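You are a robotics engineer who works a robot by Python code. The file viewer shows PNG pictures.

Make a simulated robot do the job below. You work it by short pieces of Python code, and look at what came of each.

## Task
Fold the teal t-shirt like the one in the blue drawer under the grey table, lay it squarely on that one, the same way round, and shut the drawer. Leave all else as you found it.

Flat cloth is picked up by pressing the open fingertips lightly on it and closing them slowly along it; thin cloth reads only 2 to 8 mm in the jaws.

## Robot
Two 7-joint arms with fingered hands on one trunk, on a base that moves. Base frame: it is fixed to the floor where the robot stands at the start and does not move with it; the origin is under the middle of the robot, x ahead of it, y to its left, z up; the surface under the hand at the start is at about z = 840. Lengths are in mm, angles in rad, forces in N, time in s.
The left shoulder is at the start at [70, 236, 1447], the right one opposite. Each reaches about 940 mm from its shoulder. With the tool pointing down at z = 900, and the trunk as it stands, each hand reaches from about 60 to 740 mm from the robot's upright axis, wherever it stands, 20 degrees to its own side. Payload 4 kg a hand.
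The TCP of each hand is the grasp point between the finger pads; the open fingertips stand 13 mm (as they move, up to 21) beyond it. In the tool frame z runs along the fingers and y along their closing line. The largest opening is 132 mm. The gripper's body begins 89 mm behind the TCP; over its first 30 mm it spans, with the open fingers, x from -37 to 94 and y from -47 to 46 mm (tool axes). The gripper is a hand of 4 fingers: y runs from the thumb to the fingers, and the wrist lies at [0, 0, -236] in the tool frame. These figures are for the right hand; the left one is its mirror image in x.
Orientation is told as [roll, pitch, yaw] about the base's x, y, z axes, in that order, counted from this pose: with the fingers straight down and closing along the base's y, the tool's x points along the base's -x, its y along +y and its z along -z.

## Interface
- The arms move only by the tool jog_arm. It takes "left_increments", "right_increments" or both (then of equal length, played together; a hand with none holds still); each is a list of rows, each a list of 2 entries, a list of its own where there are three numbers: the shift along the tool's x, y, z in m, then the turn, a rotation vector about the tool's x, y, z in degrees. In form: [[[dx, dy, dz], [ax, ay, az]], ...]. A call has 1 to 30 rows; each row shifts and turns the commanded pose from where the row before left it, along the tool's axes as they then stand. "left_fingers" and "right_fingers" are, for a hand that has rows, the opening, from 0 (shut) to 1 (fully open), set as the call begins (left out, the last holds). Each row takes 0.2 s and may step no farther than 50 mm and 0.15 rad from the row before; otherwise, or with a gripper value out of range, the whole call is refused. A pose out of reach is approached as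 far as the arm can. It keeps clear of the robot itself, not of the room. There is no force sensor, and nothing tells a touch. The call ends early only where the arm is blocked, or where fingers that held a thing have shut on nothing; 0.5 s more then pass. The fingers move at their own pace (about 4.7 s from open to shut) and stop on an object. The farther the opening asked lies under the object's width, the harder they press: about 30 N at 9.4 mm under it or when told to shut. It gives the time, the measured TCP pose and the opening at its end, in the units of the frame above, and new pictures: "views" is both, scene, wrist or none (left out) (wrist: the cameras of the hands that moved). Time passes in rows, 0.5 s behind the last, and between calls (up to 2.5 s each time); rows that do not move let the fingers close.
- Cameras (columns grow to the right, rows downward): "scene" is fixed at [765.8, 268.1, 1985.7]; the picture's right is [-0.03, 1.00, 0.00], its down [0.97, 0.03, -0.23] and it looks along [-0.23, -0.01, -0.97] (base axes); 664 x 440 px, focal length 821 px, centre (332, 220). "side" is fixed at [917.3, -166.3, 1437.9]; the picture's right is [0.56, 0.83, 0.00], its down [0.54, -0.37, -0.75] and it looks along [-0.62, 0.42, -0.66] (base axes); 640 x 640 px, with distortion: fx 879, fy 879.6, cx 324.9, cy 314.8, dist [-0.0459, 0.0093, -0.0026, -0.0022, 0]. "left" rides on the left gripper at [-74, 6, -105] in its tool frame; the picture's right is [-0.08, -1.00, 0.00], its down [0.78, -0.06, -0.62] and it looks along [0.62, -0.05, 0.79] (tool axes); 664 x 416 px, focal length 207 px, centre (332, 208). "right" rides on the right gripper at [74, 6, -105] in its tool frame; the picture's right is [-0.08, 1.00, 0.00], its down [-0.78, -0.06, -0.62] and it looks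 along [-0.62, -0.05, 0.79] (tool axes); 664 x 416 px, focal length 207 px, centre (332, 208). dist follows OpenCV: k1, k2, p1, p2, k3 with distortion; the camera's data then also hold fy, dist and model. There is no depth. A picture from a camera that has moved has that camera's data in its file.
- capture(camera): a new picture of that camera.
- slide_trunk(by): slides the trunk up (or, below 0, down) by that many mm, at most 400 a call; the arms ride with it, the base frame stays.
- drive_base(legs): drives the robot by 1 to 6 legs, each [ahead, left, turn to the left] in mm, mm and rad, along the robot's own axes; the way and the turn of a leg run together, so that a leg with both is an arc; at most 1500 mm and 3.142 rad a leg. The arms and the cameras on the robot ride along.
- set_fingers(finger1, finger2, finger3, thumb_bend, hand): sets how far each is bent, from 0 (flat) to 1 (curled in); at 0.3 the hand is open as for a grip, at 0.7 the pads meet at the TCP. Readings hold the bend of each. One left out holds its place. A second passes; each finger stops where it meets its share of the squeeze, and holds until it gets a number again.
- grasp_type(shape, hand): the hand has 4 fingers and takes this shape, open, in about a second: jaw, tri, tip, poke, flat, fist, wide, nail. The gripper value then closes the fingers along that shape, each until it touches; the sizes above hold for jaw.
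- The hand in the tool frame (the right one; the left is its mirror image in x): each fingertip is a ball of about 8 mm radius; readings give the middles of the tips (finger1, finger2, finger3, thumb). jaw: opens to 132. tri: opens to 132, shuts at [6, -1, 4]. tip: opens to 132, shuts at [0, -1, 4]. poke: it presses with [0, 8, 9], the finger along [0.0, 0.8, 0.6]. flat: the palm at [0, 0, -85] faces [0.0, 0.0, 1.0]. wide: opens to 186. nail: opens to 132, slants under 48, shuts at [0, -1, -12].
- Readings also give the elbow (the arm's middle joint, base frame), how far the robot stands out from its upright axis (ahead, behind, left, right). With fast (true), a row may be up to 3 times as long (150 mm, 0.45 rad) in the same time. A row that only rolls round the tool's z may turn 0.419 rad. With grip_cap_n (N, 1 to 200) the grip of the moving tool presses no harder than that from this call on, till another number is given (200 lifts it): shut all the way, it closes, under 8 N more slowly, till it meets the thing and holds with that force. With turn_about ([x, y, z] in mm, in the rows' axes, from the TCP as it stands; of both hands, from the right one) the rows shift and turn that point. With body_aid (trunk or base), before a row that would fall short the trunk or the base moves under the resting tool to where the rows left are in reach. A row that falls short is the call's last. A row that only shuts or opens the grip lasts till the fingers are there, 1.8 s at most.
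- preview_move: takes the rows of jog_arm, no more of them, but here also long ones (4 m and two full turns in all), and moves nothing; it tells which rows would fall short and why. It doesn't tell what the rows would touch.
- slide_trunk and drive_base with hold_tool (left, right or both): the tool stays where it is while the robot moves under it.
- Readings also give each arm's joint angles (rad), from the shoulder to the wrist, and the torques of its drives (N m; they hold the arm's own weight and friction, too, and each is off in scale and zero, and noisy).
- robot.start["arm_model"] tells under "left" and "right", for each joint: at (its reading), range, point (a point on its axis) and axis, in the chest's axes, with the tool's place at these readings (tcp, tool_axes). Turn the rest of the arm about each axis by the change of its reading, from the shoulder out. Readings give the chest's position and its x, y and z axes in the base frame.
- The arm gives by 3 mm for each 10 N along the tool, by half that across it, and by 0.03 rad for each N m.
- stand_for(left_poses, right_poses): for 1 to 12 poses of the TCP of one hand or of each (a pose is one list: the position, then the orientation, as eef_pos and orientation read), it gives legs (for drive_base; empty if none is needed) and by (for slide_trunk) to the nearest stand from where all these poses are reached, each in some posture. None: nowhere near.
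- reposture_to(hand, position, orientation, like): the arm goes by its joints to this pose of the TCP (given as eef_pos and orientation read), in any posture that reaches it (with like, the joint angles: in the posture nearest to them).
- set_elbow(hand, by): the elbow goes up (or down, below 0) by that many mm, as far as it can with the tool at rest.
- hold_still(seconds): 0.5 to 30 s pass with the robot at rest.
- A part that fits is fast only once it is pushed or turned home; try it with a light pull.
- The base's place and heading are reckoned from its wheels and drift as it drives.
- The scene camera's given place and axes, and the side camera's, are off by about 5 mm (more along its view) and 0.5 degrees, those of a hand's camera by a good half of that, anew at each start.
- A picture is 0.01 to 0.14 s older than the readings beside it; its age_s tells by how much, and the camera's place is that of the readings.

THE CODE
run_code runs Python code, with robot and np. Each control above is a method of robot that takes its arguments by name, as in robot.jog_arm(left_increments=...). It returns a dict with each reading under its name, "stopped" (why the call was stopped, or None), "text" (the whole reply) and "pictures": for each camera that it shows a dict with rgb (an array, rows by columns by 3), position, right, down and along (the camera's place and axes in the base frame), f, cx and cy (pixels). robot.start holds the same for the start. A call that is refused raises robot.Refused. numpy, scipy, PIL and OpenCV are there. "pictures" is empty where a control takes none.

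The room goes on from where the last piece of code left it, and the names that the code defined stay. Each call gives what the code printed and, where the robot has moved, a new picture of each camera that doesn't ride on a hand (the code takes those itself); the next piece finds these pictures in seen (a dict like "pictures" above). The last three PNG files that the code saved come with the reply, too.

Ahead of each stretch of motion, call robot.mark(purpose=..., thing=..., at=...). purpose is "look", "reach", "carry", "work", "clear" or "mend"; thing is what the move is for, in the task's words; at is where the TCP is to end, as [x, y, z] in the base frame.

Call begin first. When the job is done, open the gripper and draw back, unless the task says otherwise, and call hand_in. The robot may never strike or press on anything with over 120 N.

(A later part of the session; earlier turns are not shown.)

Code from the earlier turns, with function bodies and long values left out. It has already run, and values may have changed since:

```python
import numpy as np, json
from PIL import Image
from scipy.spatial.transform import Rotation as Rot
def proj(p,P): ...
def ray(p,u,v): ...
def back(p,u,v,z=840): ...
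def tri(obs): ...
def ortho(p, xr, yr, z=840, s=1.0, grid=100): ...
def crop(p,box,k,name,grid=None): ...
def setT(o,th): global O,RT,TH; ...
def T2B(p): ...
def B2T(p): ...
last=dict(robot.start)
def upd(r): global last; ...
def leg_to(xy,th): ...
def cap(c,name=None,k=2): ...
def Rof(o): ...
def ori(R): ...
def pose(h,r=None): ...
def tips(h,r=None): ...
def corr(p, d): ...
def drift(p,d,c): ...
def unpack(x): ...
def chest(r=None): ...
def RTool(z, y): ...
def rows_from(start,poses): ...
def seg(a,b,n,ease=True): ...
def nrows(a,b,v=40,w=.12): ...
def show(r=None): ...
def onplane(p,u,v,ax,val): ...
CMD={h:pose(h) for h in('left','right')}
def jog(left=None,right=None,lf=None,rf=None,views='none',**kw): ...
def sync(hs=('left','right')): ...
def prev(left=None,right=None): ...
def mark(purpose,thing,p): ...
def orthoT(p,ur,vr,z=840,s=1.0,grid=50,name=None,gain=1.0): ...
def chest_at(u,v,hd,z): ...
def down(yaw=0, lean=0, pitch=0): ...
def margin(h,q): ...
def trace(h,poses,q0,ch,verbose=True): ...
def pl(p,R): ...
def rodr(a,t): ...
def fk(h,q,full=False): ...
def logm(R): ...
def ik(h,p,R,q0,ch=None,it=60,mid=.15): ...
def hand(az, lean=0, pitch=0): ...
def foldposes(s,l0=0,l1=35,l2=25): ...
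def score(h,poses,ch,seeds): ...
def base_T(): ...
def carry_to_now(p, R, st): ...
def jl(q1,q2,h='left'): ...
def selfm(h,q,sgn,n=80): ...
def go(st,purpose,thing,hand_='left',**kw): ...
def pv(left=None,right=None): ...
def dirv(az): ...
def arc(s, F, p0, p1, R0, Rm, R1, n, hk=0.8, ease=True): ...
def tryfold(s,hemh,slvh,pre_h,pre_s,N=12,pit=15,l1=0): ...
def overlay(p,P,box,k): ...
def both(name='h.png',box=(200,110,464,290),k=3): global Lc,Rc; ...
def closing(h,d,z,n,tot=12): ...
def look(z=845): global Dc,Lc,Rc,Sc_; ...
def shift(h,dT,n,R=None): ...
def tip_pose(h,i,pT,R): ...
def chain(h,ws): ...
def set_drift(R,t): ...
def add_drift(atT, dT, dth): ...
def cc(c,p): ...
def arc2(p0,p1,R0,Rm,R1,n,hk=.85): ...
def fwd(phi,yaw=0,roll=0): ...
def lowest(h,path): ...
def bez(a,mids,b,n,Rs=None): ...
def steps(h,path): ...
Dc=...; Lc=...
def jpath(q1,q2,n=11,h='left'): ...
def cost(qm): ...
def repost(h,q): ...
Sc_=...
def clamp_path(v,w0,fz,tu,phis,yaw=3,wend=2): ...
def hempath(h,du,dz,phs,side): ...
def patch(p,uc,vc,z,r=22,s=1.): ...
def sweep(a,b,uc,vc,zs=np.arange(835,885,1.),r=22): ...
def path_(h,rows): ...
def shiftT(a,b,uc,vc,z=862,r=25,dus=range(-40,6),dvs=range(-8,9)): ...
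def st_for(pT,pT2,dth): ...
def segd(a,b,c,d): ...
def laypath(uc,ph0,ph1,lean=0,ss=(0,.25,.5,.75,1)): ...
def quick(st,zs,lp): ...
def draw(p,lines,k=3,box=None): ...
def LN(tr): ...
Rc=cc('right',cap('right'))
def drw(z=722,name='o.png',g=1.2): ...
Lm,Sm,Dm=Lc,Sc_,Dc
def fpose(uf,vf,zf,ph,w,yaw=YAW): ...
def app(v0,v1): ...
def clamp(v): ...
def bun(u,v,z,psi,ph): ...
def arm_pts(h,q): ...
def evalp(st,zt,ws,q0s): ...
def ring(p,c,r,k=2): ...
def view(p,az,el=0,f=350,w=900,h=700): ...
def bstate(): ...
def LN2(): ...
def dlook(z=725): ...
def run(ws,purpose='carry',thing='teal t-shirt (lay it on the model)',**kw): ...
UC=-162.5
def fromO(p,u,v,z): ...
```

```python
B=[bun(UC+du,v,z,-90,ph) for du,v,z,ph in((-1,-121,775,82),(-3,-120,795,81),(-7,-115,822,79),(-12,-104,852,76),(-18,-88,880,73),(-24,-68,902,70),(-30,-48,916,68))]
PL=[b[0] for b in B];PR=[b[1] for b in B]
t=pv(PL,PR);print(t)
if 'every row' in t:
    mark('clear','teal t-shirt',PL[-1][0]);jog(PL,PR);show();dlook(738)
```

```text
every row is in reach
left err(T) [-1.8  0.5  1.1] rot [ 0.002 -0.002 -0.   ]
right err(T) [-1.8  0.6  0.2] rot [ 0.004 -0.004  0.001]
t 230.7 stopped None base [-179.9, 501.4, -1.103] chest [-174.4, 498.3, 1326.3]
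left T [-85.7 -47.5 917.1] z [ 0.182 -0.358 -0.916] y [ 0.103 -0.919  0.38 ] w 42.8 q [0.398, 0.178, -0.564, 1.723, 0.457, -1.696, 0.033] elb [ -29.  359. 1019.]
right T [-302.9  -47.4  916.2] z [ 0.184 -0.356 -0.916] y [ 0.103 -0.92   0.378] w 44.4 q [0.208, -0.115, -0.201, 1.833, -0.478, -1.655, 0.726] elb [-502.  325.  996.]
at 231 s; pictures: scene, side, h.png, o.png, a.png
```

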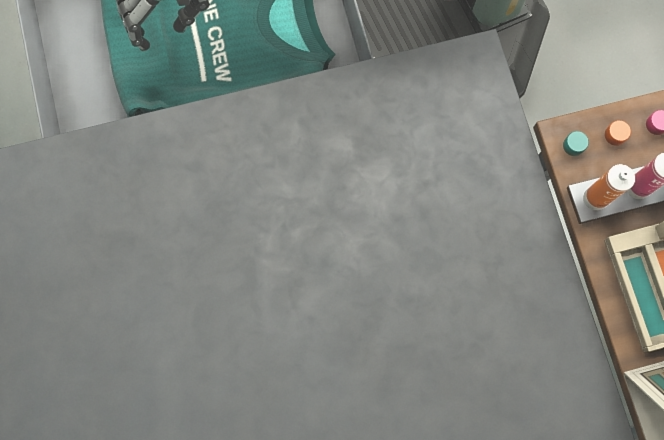

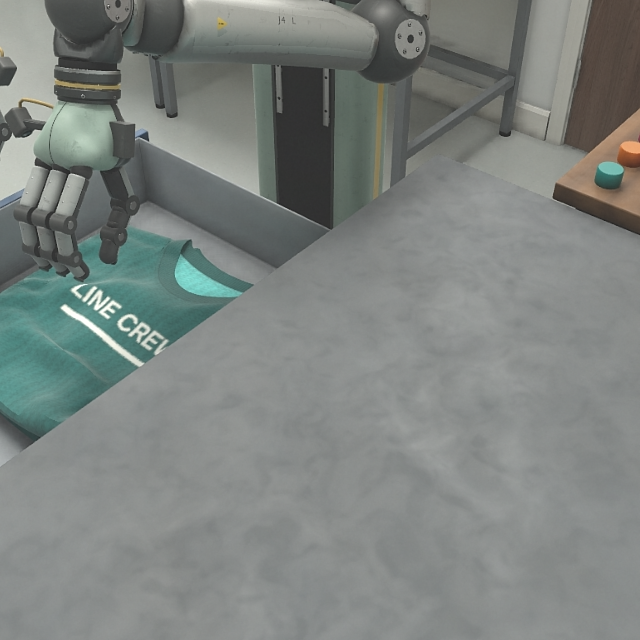

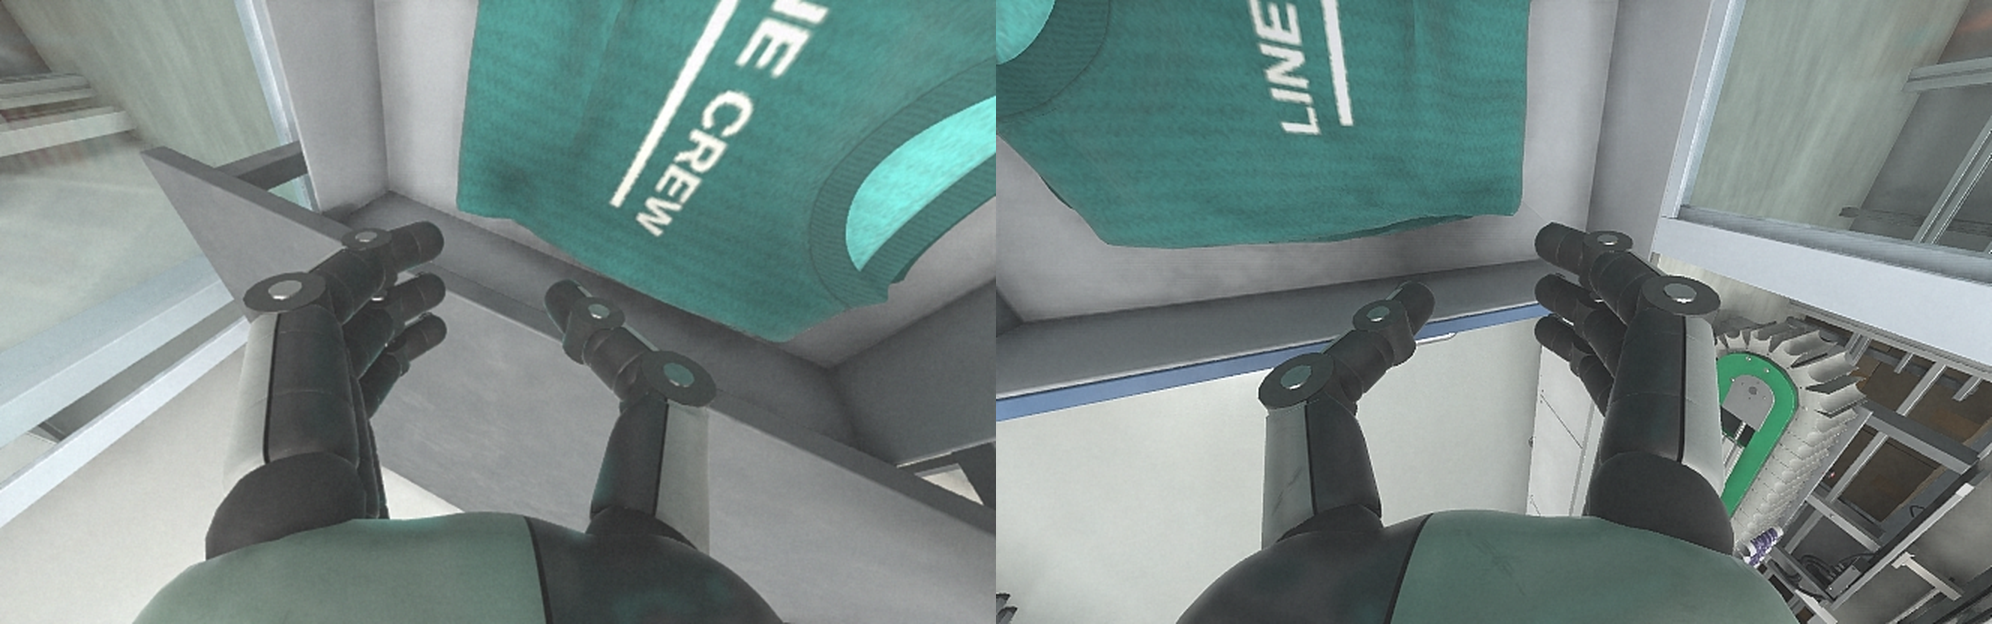

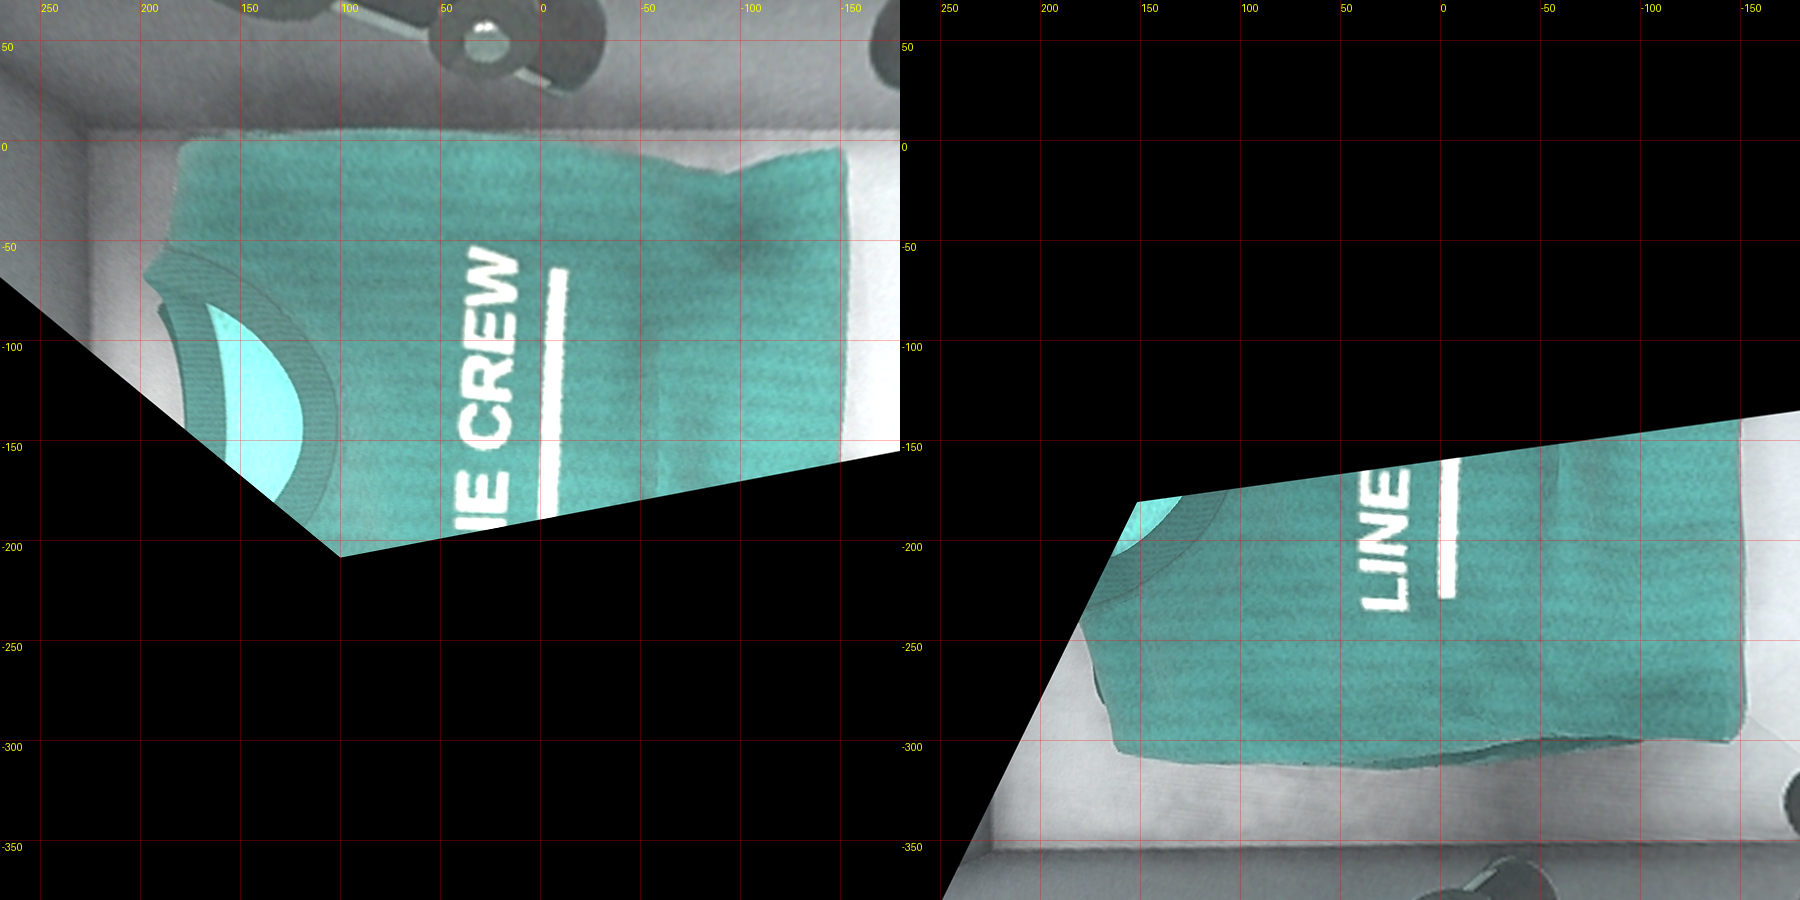

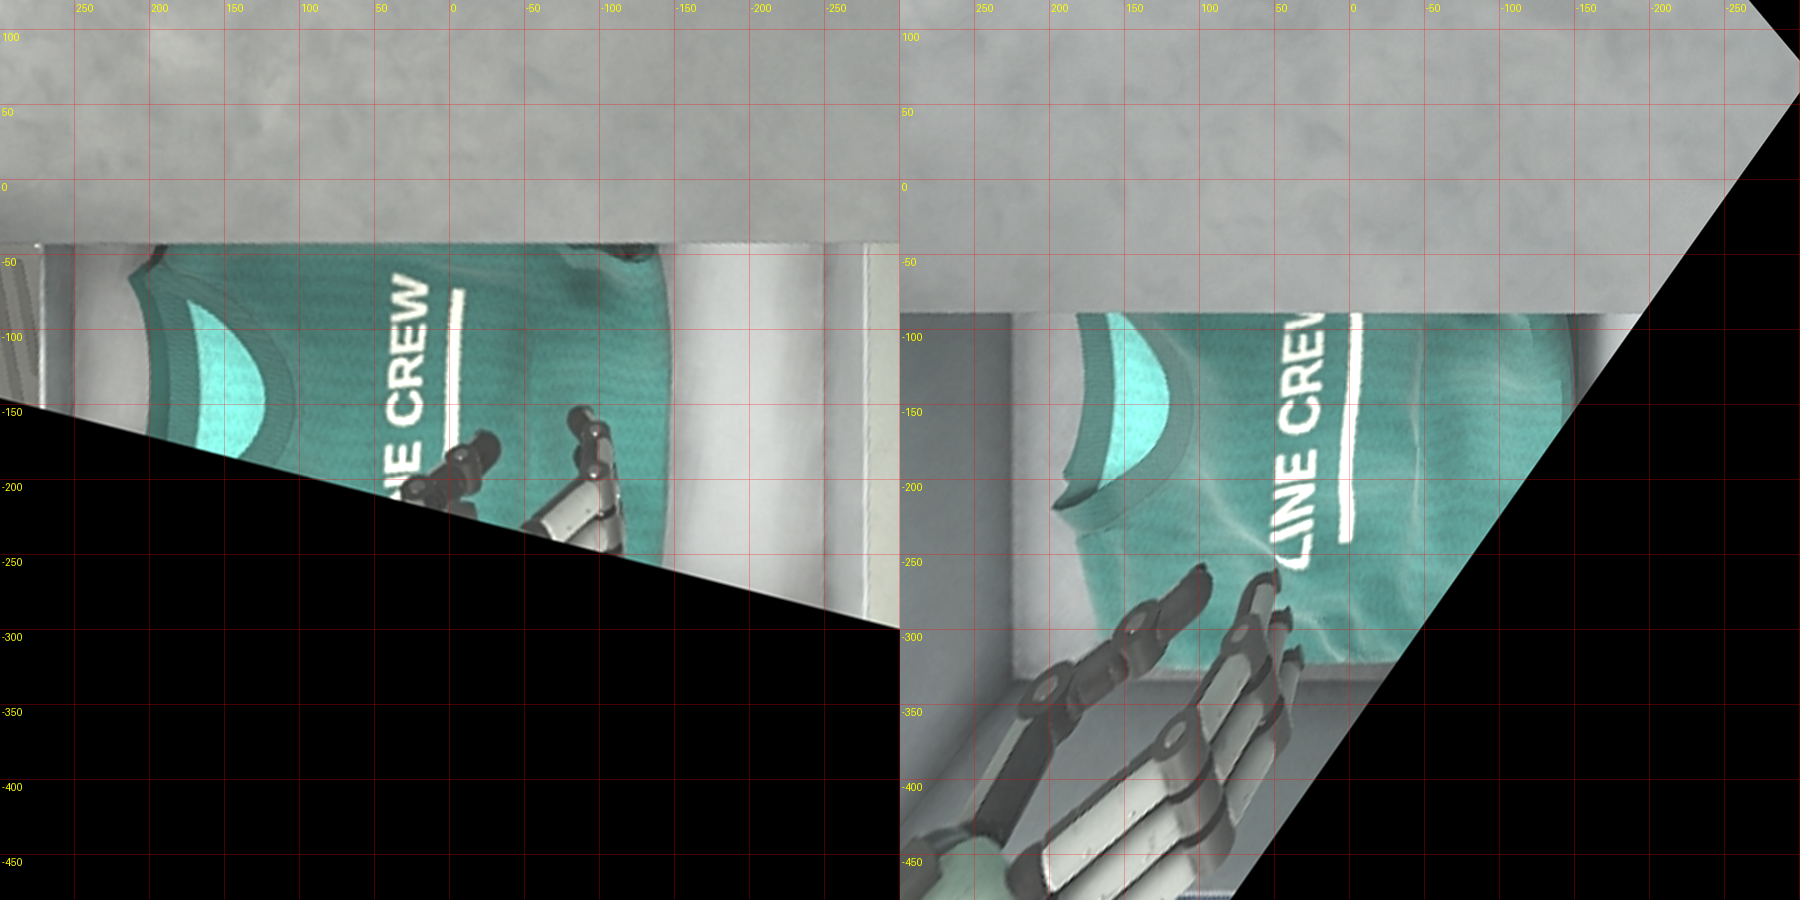

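```python
a=crop(Sc_,(90,60,190,130),9,None);b=crop(Lc,(280,80,400,190),8,None);c=crop(Dc,(0,360,110,450),8,None)
W=Image.new('RGB',(1860,1400));W.paste(a,(0,0));W.paste(b,(900,0));W.paste(c,(0,650));W.save('b.png')
X,e=tri([fromO(Lc,-4,-151,738),fromO(Sc_,-55,-135,738)]);print(B2T(X),e)
for c_ in((-110,-100),(-150,-100),(-130,-70),(-100,80),(-90,-30)):print(c_,sweep(Sc_,Lc,*c_,np.arange(720,790,1.),18))
Lf,Rf,Sf,Df=Lc,Rc,Sc_,Dc
```

```text
[ -34.766 -128.666  784.706] [0.44757805844952653, 0.44757805844950305]
(-110, -100) (np.float64(784.0), 0.46, 0.08)
(-150, -100) (np.float64(720.0), -1, -1.0)
(-130, -70) (np.float64(738.0), 0.42, 0.07)
(-100, 80) (np.float64(720.0), 0.53, 0.07)
(-90, -30) (np.float64(732.0), 0.47, 0.03)
at 231 s; pictures: b.png
```

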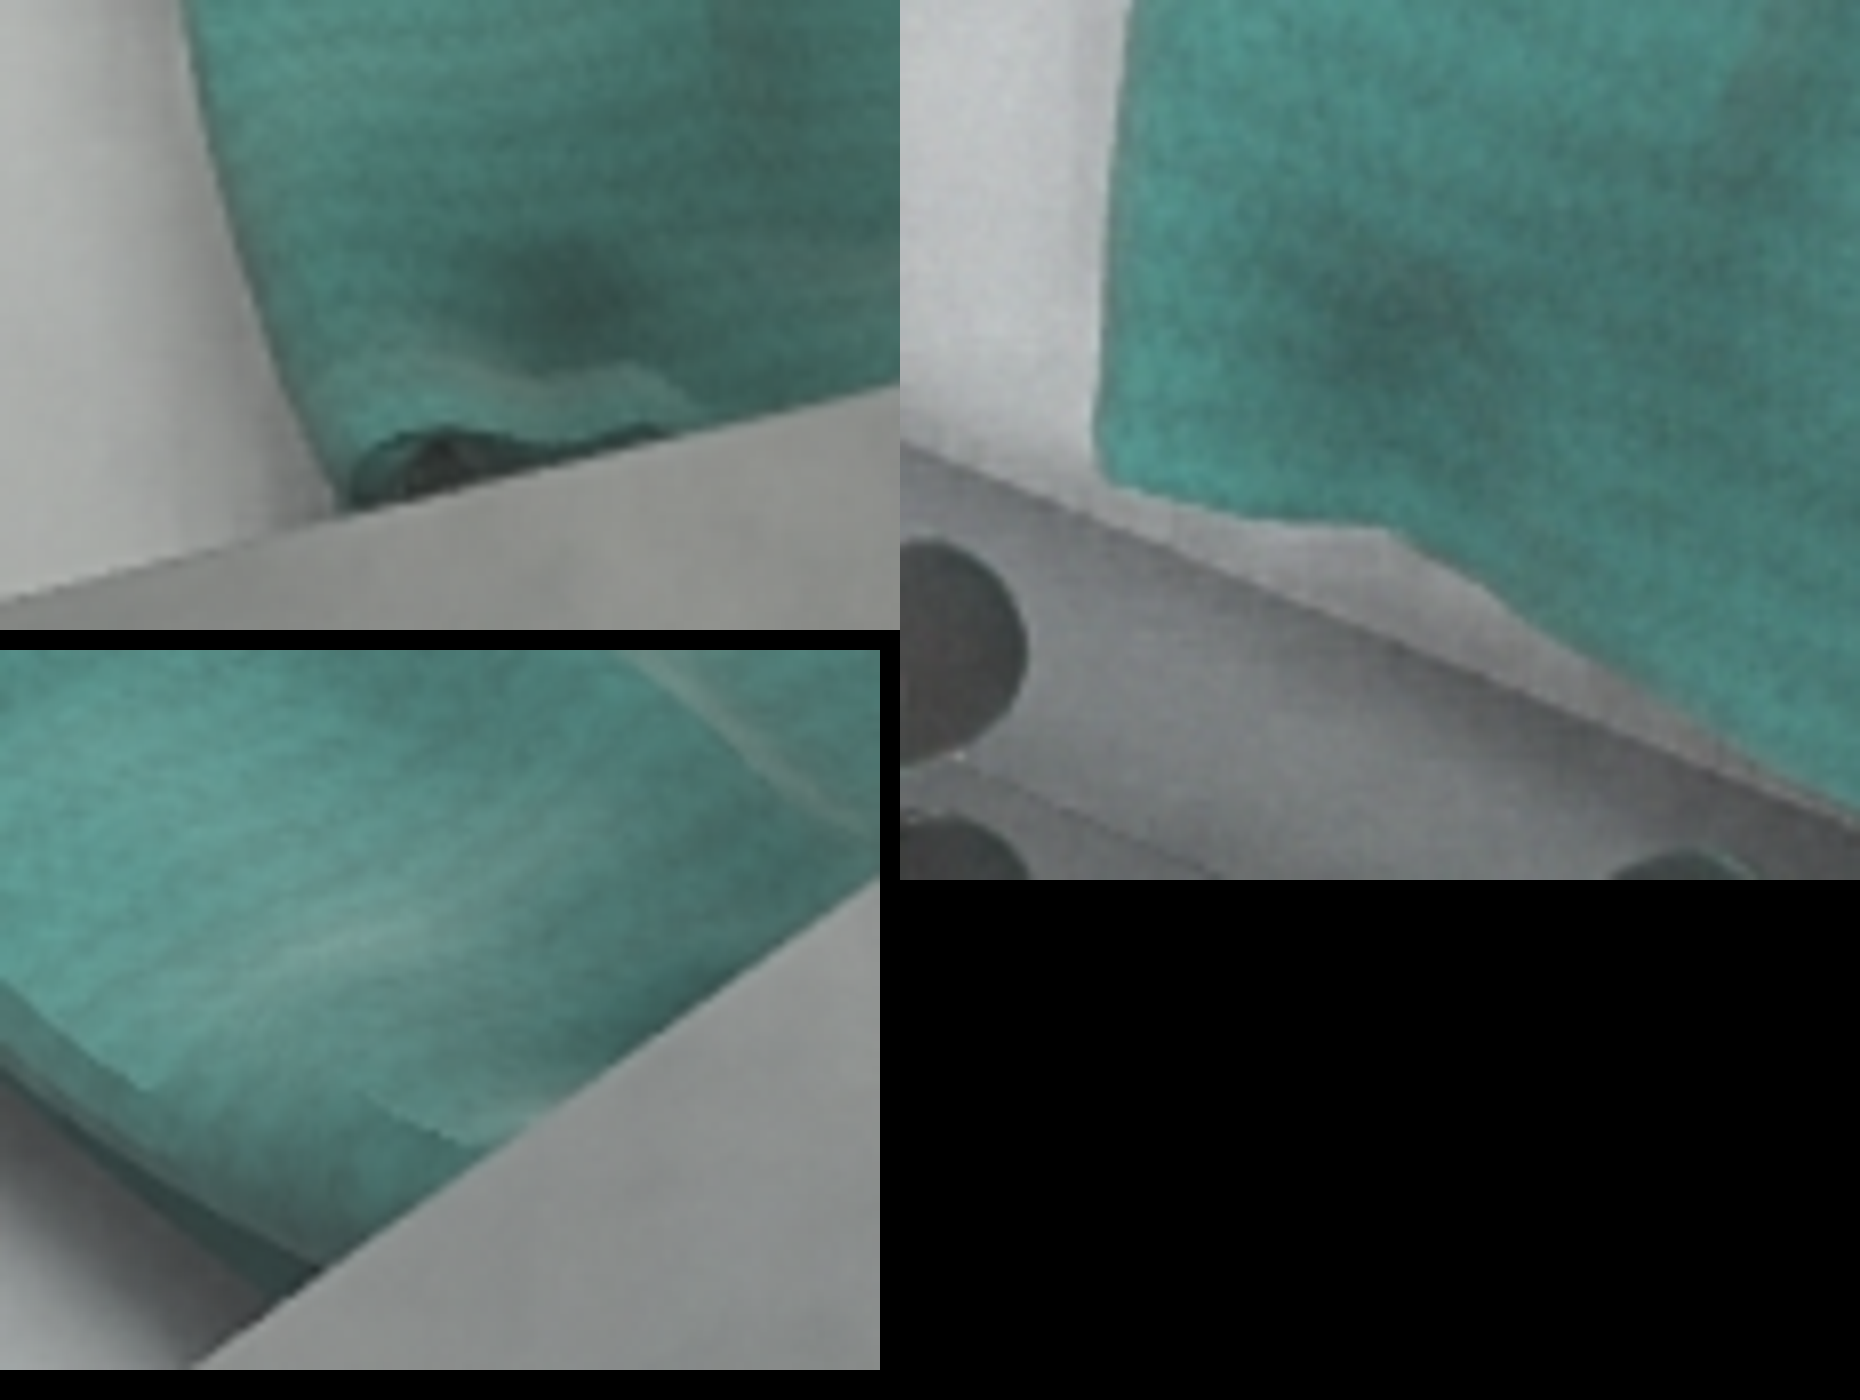

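```python
def rotT(ax,deg,R):return RT@Rot.from_euler(ax,deg,degrees=True).as_matrix()@RT.T@R
RLm=rotT('y',-18,bun(0,0,0,-90,66)[0][1]);print(RT.T@RLm)
th=np.array(last['left_fingertips'][3]);print(th)
tp_=lambda p:(T2B(p)-RLm@th,RLm)
stroke=[tp_(p) for p in((-66,-90,760),(-56,-100,757),(-46,-111,755),(-37,-121,754),(-30,-130,753),(-27,-135,752))]
PL=bez(CMD['left'],[(-110,-80,850)],tp_((-78,-80,772)),9)+stroke
# hand outline against the table edge
box=np.array([[x,y,z] for x in(-40,40) for y,z in((39,8),(50,-15),(64,-45),(55,-70),(46,-89),(46,-120),(-47,-120),(-47,-89),(-58,-45),(-39,8))]+[[62,0,-115],[62,0,-150]],float)
def clear(p,R,box):
    Q=B2T(p+box@R.T);segs=np.concatenate([np.linspace(Q[i],Q[i+1],8) for i in range(len(Q)-1)])
    dz=np.maximum(np.maximum(815-segs[:,2],segs[:,2]-840),0);du=np.maximum(-segs[:,0],0);return np.hypot(dz,du).min().round(0),segs[segs[:,2]<815][:,0].max(initial=-999).round(0)
for p,R in PL[5:]:print(B2T(p).round(0),clear(p,R,box),B2T(p+np.array(last['left_fingertips'])@R.T).round(0).tolist())
RP=fwd(38,-25)
PR=bez(CMD['right'],[(-390,10,930),(-490,110,900)],(T2B([-450,120,765]),RP),15)
for p,R in PR:print(B2T(p).round(0),end='')
push=seg(PR[-1],(T2B([-405,120,752]),RP),2)+seg((T2B([-405,120,752]),RP),(T2B([-22,120,752]),RP),10)
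print(steps('left',PL),steps('right',PR));print(pv(PL,PR));print(pv(right=PR+push))
_=trace('right',(PR+push)[2::3],last['right_joint angles'],chest())
```

```text
[[ 0.893 -0.029  0.45 ]
 [ 0.168 -0.905 -0.391]
 [ 0.418  0.425 -0.803]]
[  0.2 -31.    3.8]
[-94. -89. 827.] (np.float64(54.0), np.float64(-107.0)) [[-113.0, -121.0, 828.0], [-92.0, -117.0, 836.0], [-70.0, -114.0, 843.0], [-93.0, -63.0, 811.0]]
[-90. -96. 812.] (np.float64(50.0), np.float64(-50.0)) [[-109.0, -128.0, 812.0], [-89.0, -123.0, 821.0], [-67.0, -121.0, 829.0], [-88.0, -69.0, 796.0]]
[ -85. -102.  799.] (np.float64(47.0), np.float64(-45.0)) [[-104.0, -134.0, 798.0], [-84.0, -129.0, 807.0], [-63.0, -127.0, 816.0], [-83.0, -75.0, 783.0]]
[ -81. -107.  788.] (np.float64(43.0), np.float64(-40.0)) [[-100.0, -138.0, 787.0], [-80.0, -134.0, 797.0], [-59.0, -132.0, 806.0], [-78.0, -80.0, 772.0]]
[ -69. -117.  776.] (np.float64(33.0), np.float64(-28.0)) [[-88.0, -148.0, 775.0], [-68.0, -144.0, 785.0], [-47.0, -142.0, 794.0], [-66.0, -90.0, 760.0]]
[ -59. -127.  773.] (np.float64(25.0), np.float64(-18.0)) [[-78.0, -158.0, 772.0], [-58.0, -154.0, 782.0], [-37.0, -152.0, 791.0], [-56.0, -100.0, 757.0]]
[ -49. -138.  771.] (np.float64(17.0), np.float64(-8.0)) [[-68.0, -169.0, 770.0], [-48.0, -165.0, 780.0], [-27.0, -163.0, 789.0], [-46.0, -111.0, 755.0]]
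[ -40. -148.  770.] (np.float64(9.0), np.float64(1.0)) [[-59.0, -179.0, 769.0], [-39.0, -175.0, 779.0], [-18.0, -173.0, 788.0], [-37.0, -121.0, 754.0]]
[ -33. -157.  769.] (np.float64(3.0), np.float64(8.0)) [[-52.0, -188.0, 768.0], [-32.0, -184.0, 778.0], [-11.0, -182.0, 787.0], [-30.0, -130.0, 753.0]]
[ -30. -162.  768.] (np.float64(1.0), np.float64(11.0)) [[-49.0, -193.0, 767.0], [-29.0, -189.0, 777.0], [-8.0, -187.0, 786.0], [-27.0, -135.0, 752.0]]
[-315.  -39.  918.][-330.  -28.  919.][-346.  -16.  919.][-363.   -2.  918.][-381.   13.  915.][-399.   29.  910.][-415.   45.  902.][-431.   62.  891.][-443.   77.  877.][-453.   91.  859.][-458.  102.  839.][-459.  110.  819.][-457.  115.  799.][-454.  118.  781.][-450.  120.  765.](np.float64(19.7), np.float64(0.04)) (np.float64(24.9), np.float64(0.081))
right hand would fall short: row 6, 7, 8, 9, 10, 11, 12, 13, 14, 15 (row 6: the arm would meet the robot's body; short by 24.0 mm and 0.087 rad; another posture of the arm reaches the last pose; with body_aid the robot looks for a place from which the rows are in reach)
right hand would fall short: row 6, 7, 8, 9, 10, 11, 12, 13, 14, 15, 16, 17, 18, 19, 20, 21, 22, 23, 24, 25, 26, 27 (row 6: the arm would meet the robot's body; short by 24.0 mm and 0.087 rad; another posture of the arm reaches the last pose; with body_aid the robot looks for a place from which the rows are in reach)
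   right [-346.  -16.  919.] [ 0.09 -0.01 -0.41  2.01  0.79 -1.6  -0.48] err 0.0 0.0 m 0.39 elb [-541.  361.  983.]
   right [-399.   29.  910.] [-0.08 -0.28 -0.12  2.17  1.19 -1.58 -1.48] err 0.1 0.0 m 0.12 elb [-469.  429.  992.]
   right [-443.   77.  877.] [-0.1  -0.38  0.21  2.18  1.45 -1.83 -2.26] err 4.7 0.02 m 0.02 elb [-447.  441. 1000.]
   right [-459.  110.  819.] [-0.08 -0.38  0.4   2.01  1.45 -1.99 -2.66] err 15.0 0.1 m 0.02 elb [-451.  434.  998.]
   right [-450.  120.  765.] [ 0.05 -0.38  0.56  1.74  1.45 -1.99 -2.98] err 24.2 0.17 m 0.02 elb [-447.  394. 1000.]
   right [-378.  120.  752.] [ 0.04 -0.38  0.43  1.7   1.45 -1.99 -2.9 ] err 46.2 0.23 m 0.02 elb [-444.  396. 1001.]
   right [-259.  120.  752.] [-0.04 -0.38  0.03  1.81  1.45 -1.93 -2.55] err 89.1 0.33 m 0.02 elb [-437.  421. 1003.]
   right [-124.  120.  752.] [ 0.03  0.16 -0.83  1.52 -0.19 -0.5   0.13] err 0.0 0.0 m 0.56 elb [-593.  377.  981.]
   right [-22. 120. 752.] [ 0.49  0.06 -1.44  1.24  0.03 -0.48  0.66] err 0.0 0.0 m 0.46 elb [-525.  253. 1021.]
at 231 s; pictures: scene, side
```

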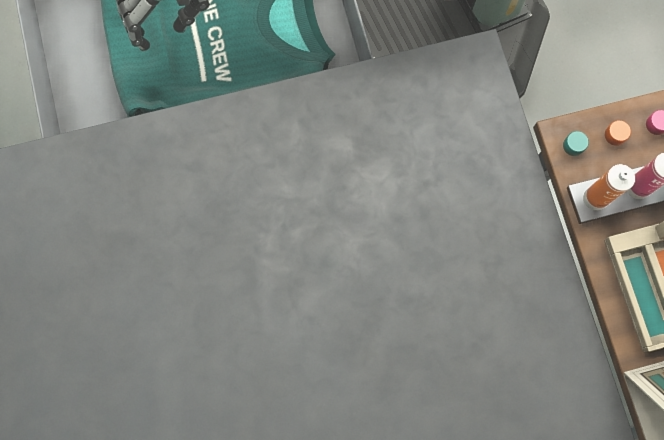

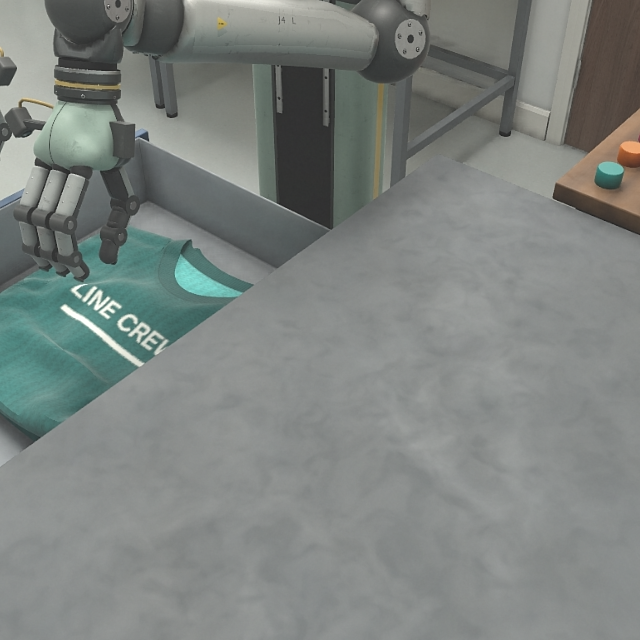

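```python
RLm=rotT('z',-6,rotT('y',-22,bun(0,0,0,-90,64)[0][1]))
tp_=lambda p:(T2B(p)-RLm@th,RLm)
stroke=[tp_(p) for p in((-66,-90,760),(-56,-100,757),(-46,-111,755),(-37,-121,754),(-30,-130,753),(-27,-135,752))]
PL=bez(CMD['left'],[(-110,-80,850)],tp_((-78,-80,772)),9)+stroke
for p,R in PL[9:]:print(B2T(p).round(0),clear(p,R,box),B2T(p+np.array(last['left_fingertips'])@R.T).round(0).tolist())
print(pv(left=PL))
for vp,yaw,ph,mids,Rm in((120,-25,30,[(-370,-90,930),(-500,60,930)],fwd(32,-70)),(0,-35,30,[(-370,-90,930),(-510,-20,930)],fwd(32,-70)),(120,-40,25,[(-370,-90,930),(-500,60,930)],fwd(28,-70))):
    RP=fwd(ph,yaw);u_s=-450 if vp>90 else -480
    PR=bez(CMD['right'],mids,(T2B([u_s,vp,765]),RP),16,[Rm])
    push=seg(PR[-1],(T2B([u_s+45,vp,748]),RP),2);push+=seg(push[-1],(T2B([u_s+428,vp,748]),RP),10)
    print(vp,yaw,ph,steps('right',PR),pv(right=PR+push))
    _=trace('right',(PR+push)[1::3],last['right_joint angles'],chest())
```

```text
[ -73. -115.  777.] (np.float64(41.0), np.float64(-28.0)) [[-95.0, -145.0, 775.0], [-76.0, -142.0, 786.0], [-55.0, -142.0, 797.0], [-66.0, -90.0, 760.0]]
[ -63. -125.  774.] (np.float64(32.0), np.float64(-18.0)) [[-85.0, -155.0, 772.0], [-66.0, -152.0, 783.0], [-45.0, -152.0, 794.0], [-56.0, -100.0, 757.0]]
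[ -53. -136.  772.] (np.float64(24.0), np.float64(-8.0)) [[-75.0, -166.0, 770.0], [-56.0, -163.0, 781.0], [-35.0, -163.0, 792.0], [-46.0, -111.0, 755.0]]
[ -44. -146.  771.] (np.float64(17.0), np.float64(1.0)) [[-66.0, -176.0, 769.0], [-47.0, -173.0, 780.0], [-26.0, -173.0, 791.0], [-37.0, -121.0, 754.0]]
[ -37. -155.  770.] (np.float64(10.0), np.float64(8.0)) [[-59.0, -185.0, 768.0], [-40.0, -182.0, 779.0], [-19.0, -182.0, 790.0], [-30.0, -130.0, 753.0]]
[ -34. -160.  769.] (np.float64(7.0), np.float64(11.0)) [[-56.0, -190.0, 767.0], [-37.0, -187.0, 778.0], [-16.0, -187.0, 789.0], [-27.0, -135.0, 752.0]]
every row is in reach
120 -25 30 (np.float64(24.5), np.float64(0.103)) every row is in reach
   right [-334.  -55.  921.] [ 0.13  0.04 -0.37  1.94  0.16 -1.51  0.24] err 0.0 0.0 m 0.44 elb [-555.  341.  986.]
   right [-392.  -29.  918.] [-0.06  0.42 -0.41  2.14 -0.1  -1.16  0.64] err 0.0 0.0 m 0.37 elb [-693.  381. 1003.]
   right [-438.   21.  895.] [-0.24  0.81 -0.66  2.2   0.37 -0.68  0.52] err 0.0 0.0 m 0.32 elb [-808.  405. 1074.]
   right [-460.   72.  849.] [-0.08  1.15 -1.01  2.1   0.37 -0.29  0.72] err 0.0 0.0 m 0.41 elb [-867.  353. 1159.]
   right [-458.  107.  796.] [ 0.01  1.14 -1.13  1.9   0.23  0.03  0.67] err 0.0 0.0 m 0.61 elb [-863.  343. 1156.]
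   right [-427.  120.  756.] [ 0.02  1.01 -1.08  1.75  0.07  0.15  0.55] err 0.0 0.0 m 0.76 elb [-839.  343. 1119.]
   right [-343.  120.  748.] [ 0.05  0.82 -1.07  1.73  0.01 -0.    0.48] err 0.0 0.0 m 0.79 elb [-793.  342. 1070.]
   right [-213.  120.  748.] [ 0.16  0.53 -1.15  1.62  0.02 -0.19  0.42] err 0.0 0.0 m 0.89 elb [-703.  326. 1018.]
   right [-84. 120. 748.] [ 0.31  0.22 -1.3   1.37  0.1  -0.28  0.46] err 0.0 0.0 m 0.62 elb [-591.  294. 1000.]
0 -35 30 (np.float64(21.8), np.float64(0.09)) every row is in reach
   right [-329.  -59.  920.] [ 0.18  0.03 -0.44  1.9   0.47 -1.53 -0.  ] err 0.0 0.0 m 0.43 elb [-548.  328.  989.]
   right [-386.  -58.  920.] [ 0.    0.26 -0.27  2.05 -0.31 -1.22  0.65] err 0.0 0.0 m 0.46 elb [-641.  370.  988.]
   right [-444.  -41.  898.] [-0.19  0.62 -0.44  2.1   0.14 -0.75  0.53] err 0.0 0.0 m 0.42 elb [-760.  405. 1035.]
   right [-478.  -18.  850.] [-0.11  1.   -0.69  1.97  0.12 -0.34  0.8 ] err 0.0 0.0 m 0.55 elb [-843.  360. 1120.]
   right [-484.   -4.  795.] [ 0.01  1.02 -0.85  1.74  0.05  0.01  0.77] err 0.0 0.0 m 0.78 elb [-842.  338. 1125.]
   right [-458.    0.  756.] [ 0.12  0.93 -0.95  1.57 -0.02  0.14  0.68] err 0.0 0.0 m 0.94 elb [-817.  321. 1101.]
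   right [-373.   -0.  748.] [ 0.16  0.75 -0.96  1.55 -0.05  0.    0.61] err 0.0 0.0 m 0.97 elb [-771.  314. 1061.]
   right [-243.   -0.  748.] [ 0.27  0.49 -1.07  1.45  0.   -0.17  0.56] err 0.0 0.0 m 0.89 elb [-686.  290. 1023.]
   right [-114.   -0.  748.] [ 0.46  0.21 -1.3   1.2   0.13 -0.25  0.65] err 0.0 0.0 m 0.61 elb [-579.  248. 1021.]
120 -40 25 (np.float64(24.5), np.float64(0.089)) every row is in reach
   right [-334.  -55.  921.] [ 0.17  0.04 -0.45  1.91  0.53 -1.53 -0.05] err 0.0 0.0 m 0.44 elb [-551.  330.  988.]
   right [-392.  -29.  918.] [-0.07  0.31 -0.31  2.13 -0.24 -1.22  0.65] err 0.0 0.0 m 0.38 elb [-661.  391.  991.]
   right [-438.   21.  895.] [-0.28  0.69 -0.61  2.21  0.43 -0.74  0.42] err 0.0 0.0 m 0.31 elb [-781.  428. 1050.]
   right [-460.   72.  849.] [-0.2   1.   -0.99  2.09  0.63 -0.35  0.57] err 0.0 0.0 m 0.42 elb [-845.  386. 1116.]
   right [-458.  107.  796.] [-0.07  1.05 -1.2   1.9   0.57 -0.06  0.65] err 0.0 0.0 m 0.61 elb [-849.  363. 1127.]
   right [-427.  120.  756.] [-0.06  0.94 -1.18  1.75  0.44  0.07  0.59] err 0.0 0.0 m 0.76 elb [-827.  366. 1098.]
   right [-343.  120.  748.] [-0.04  0.74 -1.15  1.71  0.39 -0.04  0.48] err 0.0 0.0 m 0.8 elb [-776.  372. 1050.]
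   right [-213.  120.  748.] [ 0.02  0.42 -1.15  1.58  0.36 -0.17  0.33] err 0.0 0.0 m 0.82 elb [-678.  375.  998.]
   right [-84. 120. 748.] [ 0.23  0.12 -1.4   1.28  0.51 -0.28  0.44] err 0.0 0.0 m 0.53 elb [-563.  329.  988.]
at 231 s; pictures: scene, side
```

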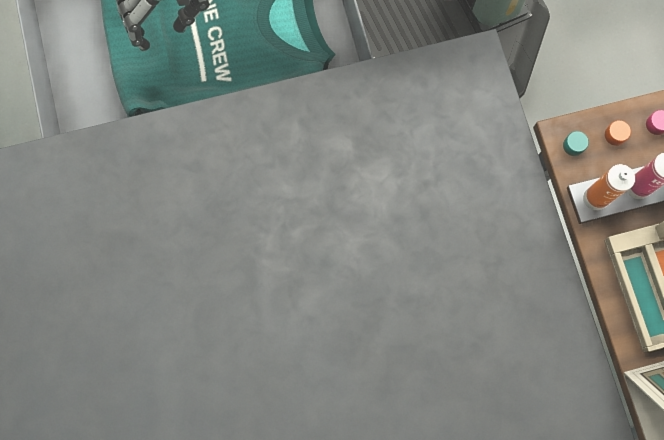

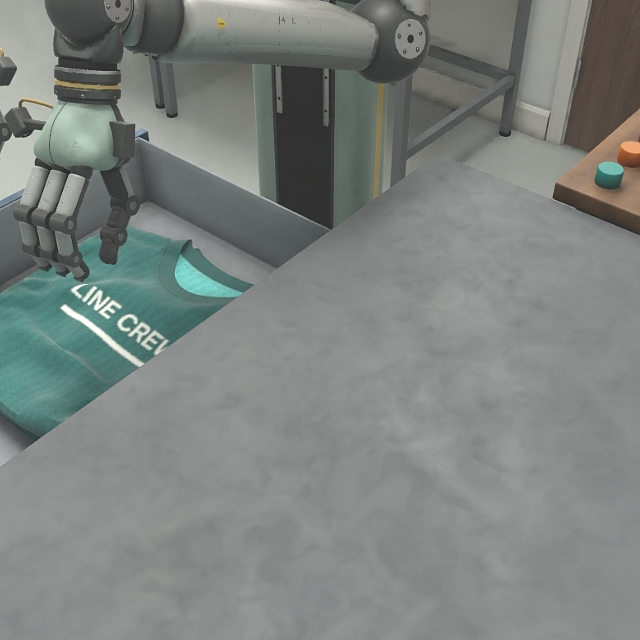

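```python
RP=fwd(30,-25)
PR=bez(CMD['right'],[(-370,-90,930),(-500,60,930)],(T2B([-440,120,760]),RP),16,[fwd(32,-70)])
PLm=[CMD['left']]+PL
t=pv(PLm,PR);print(t,steps('right',PR))
if 'every row' in t:
    mark('mend','teal t-shirt (lay the raised corner flat)',PLm[-1][0])
    jog(PLm,PR,rf=.12);show();look(742)
    crop(Lc,(200,60,520,300),5,'o.png')
```

```text
every row is in reach (np.float64(24.7), np.float64(0.103))
left err(T) [-1.4 -0.5  0.4] rot [-0.     0.002 -0.001]
right err(T) [-1.4 -0.5 -0.2] rot [-0.002  0.001 -0.001]
t 235.1 stopped None base [-179.9, 501.4, -1.103] chest [-176.5, 498.0, 1326.0]
left T [ -35.3 -160.9  769.2] z [ 0.451 -0.473 -0.757] y [-0.163 -0.877  0.452] w 44.8 q [0.658, 0.077, -0.871, 0.82, 0.319, -1.033, 0.251] elb [ -57.  281. 1063.]
right T [-441.4  119.5  759.8] z [ 0.784 -0.368 -0.5  ] y [ 0.454 -0.21   0.866] w 17.6 q [-0.113, 1.012, -0.899, 1.768, -0.021, 0.171, 0.504] elb [-842.  365. 1120.]
at 235 s; pictures: scene, side, h.png, o.png
```

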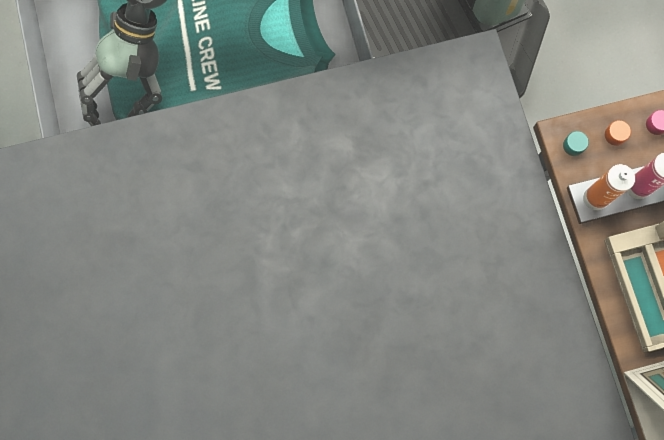

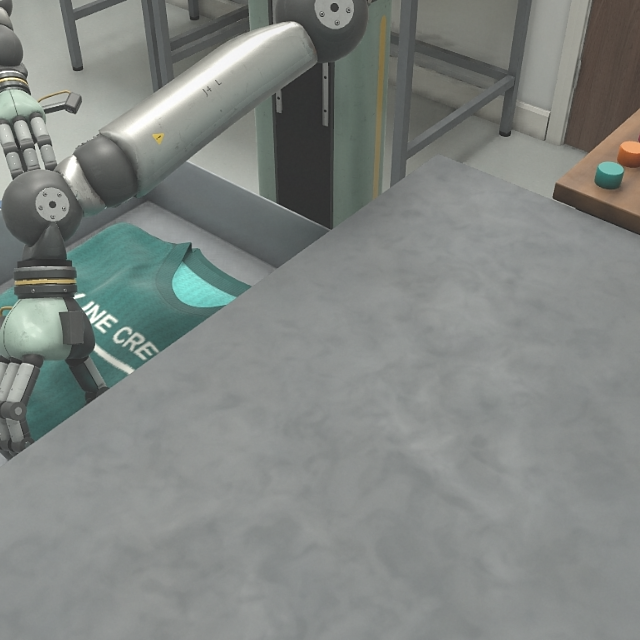

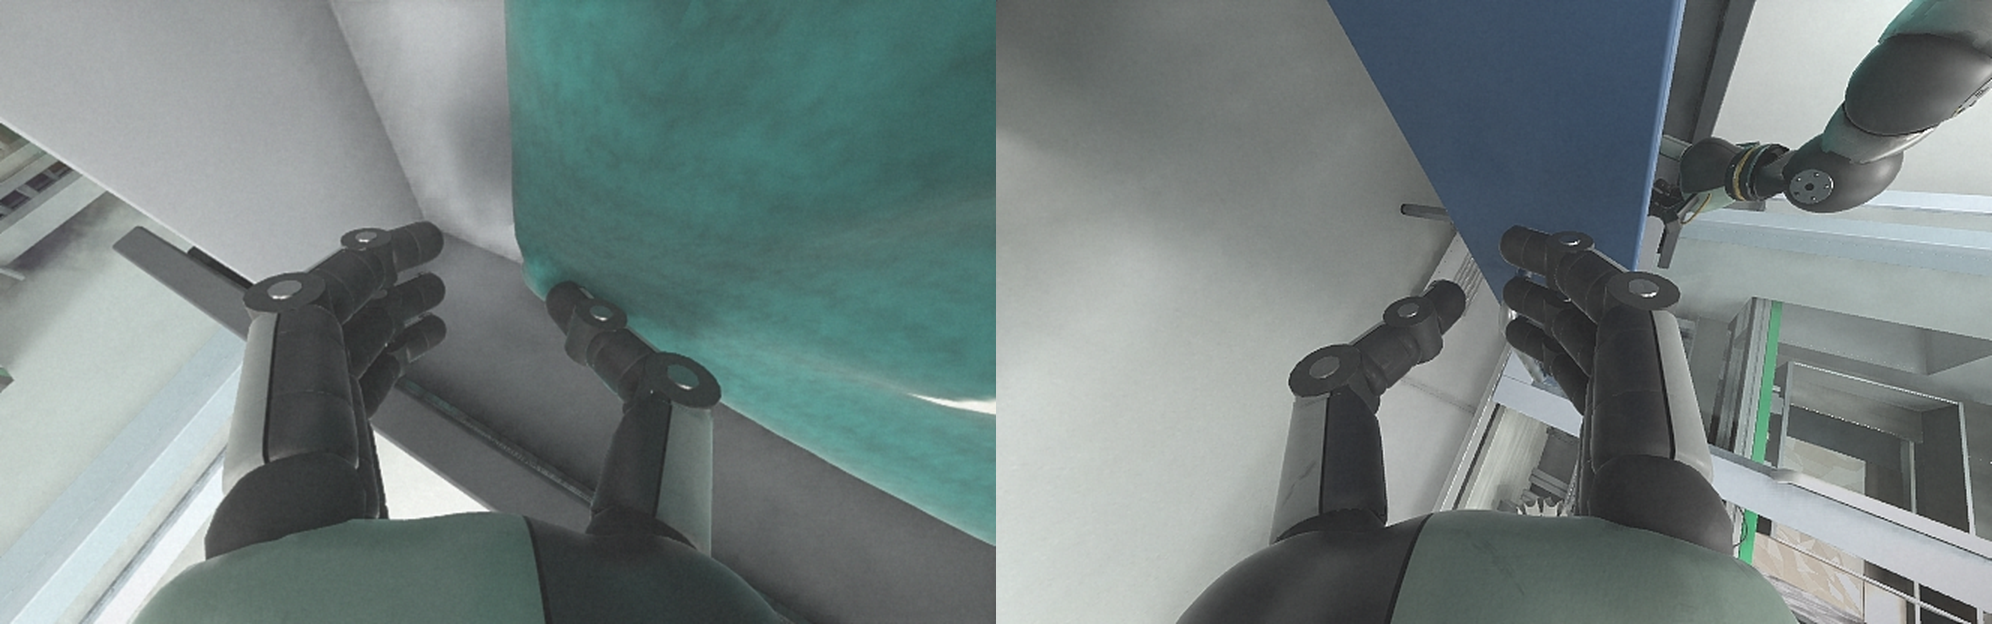

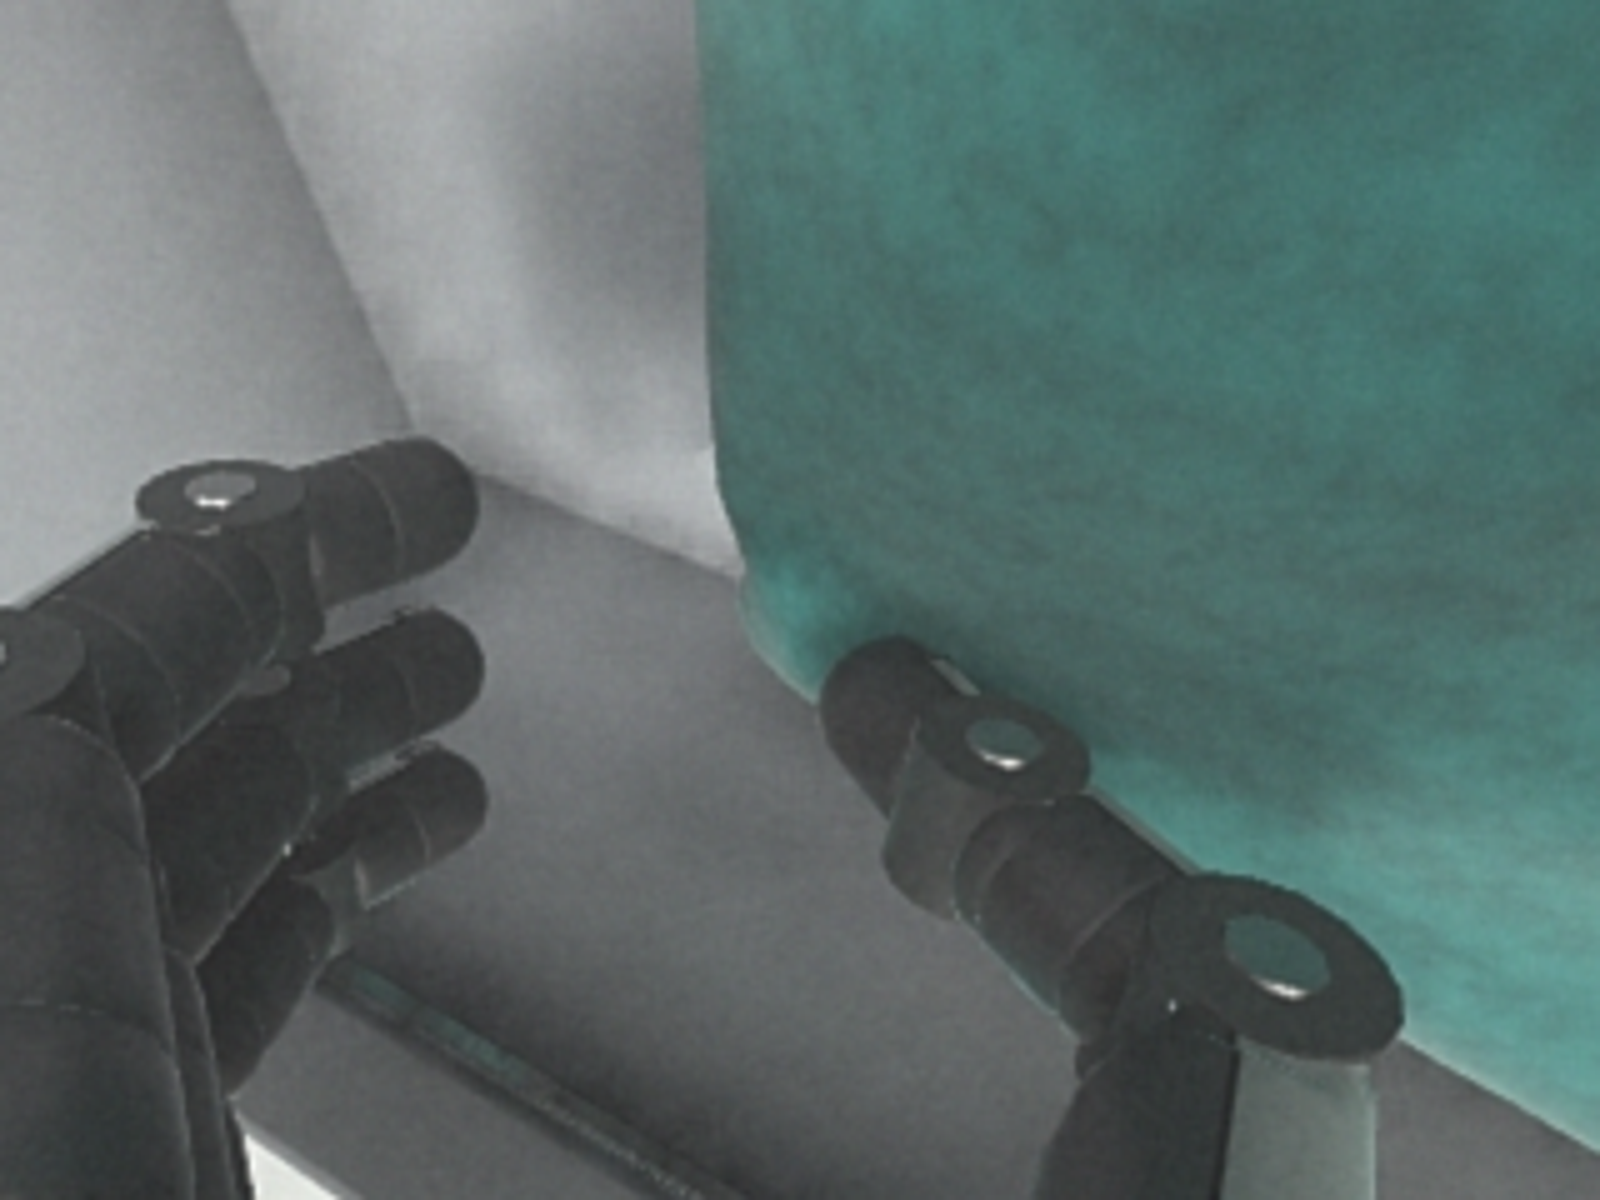

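```python
W=Image.new('RGB',(1800,1200))
for i,(a,b) in enumerate(((Sf,Df),(Sc_,Dc))):
    W.paste(orthoT(a,(-380,20),(-300,300),z=742,s=.667,gain=1.2),(0,600*i));W.paste(orthoT(b,(-380,20),(-300,300),z=742,s=.667,gain=1.2),(900,600*i))
W.save('a.png')
for c_ in((-90,20),(-170,20),(-120,130),(-160,150)):print(c_,shiftT(Sf,Sc_,*c_,z=742,r=25,dus=range(-10,30),dvs=range(-30,6))[0])
for c_ in((-230,30),(-210,160)):print('side',c_,shiftT(Df,Dc,*c_,z=742,r=25,dus=range(-15,30),dvs=range(-30,10))[0])
```

```text
(-90, 20) (0.8918558955192566, 11, -20)
(-170, 20) (0.7707118988037109, 14, -18)
(-120, 130) (0.8610543012619019, 7, -20)
Traceback (most recent call last):
  File "code127", line 5, in <module>
    for c_ in((-90,20),(-170,20),(-120,130),(-160,150)):print(c_,shiftT(Sf,Sc_,*c_,z=742,r=25,dus=range(-10,30),dvs=range(-30,6))[0])
                                                                 ~~~~~~~~~~~~~~~~~~~~~~~~~~~~~~~~~~~~~~~~~~~~~~~~~~~~~~~~~~~~~~~~^^^
IndexError: list index out of range
at 235 s; pictures: a.png
```

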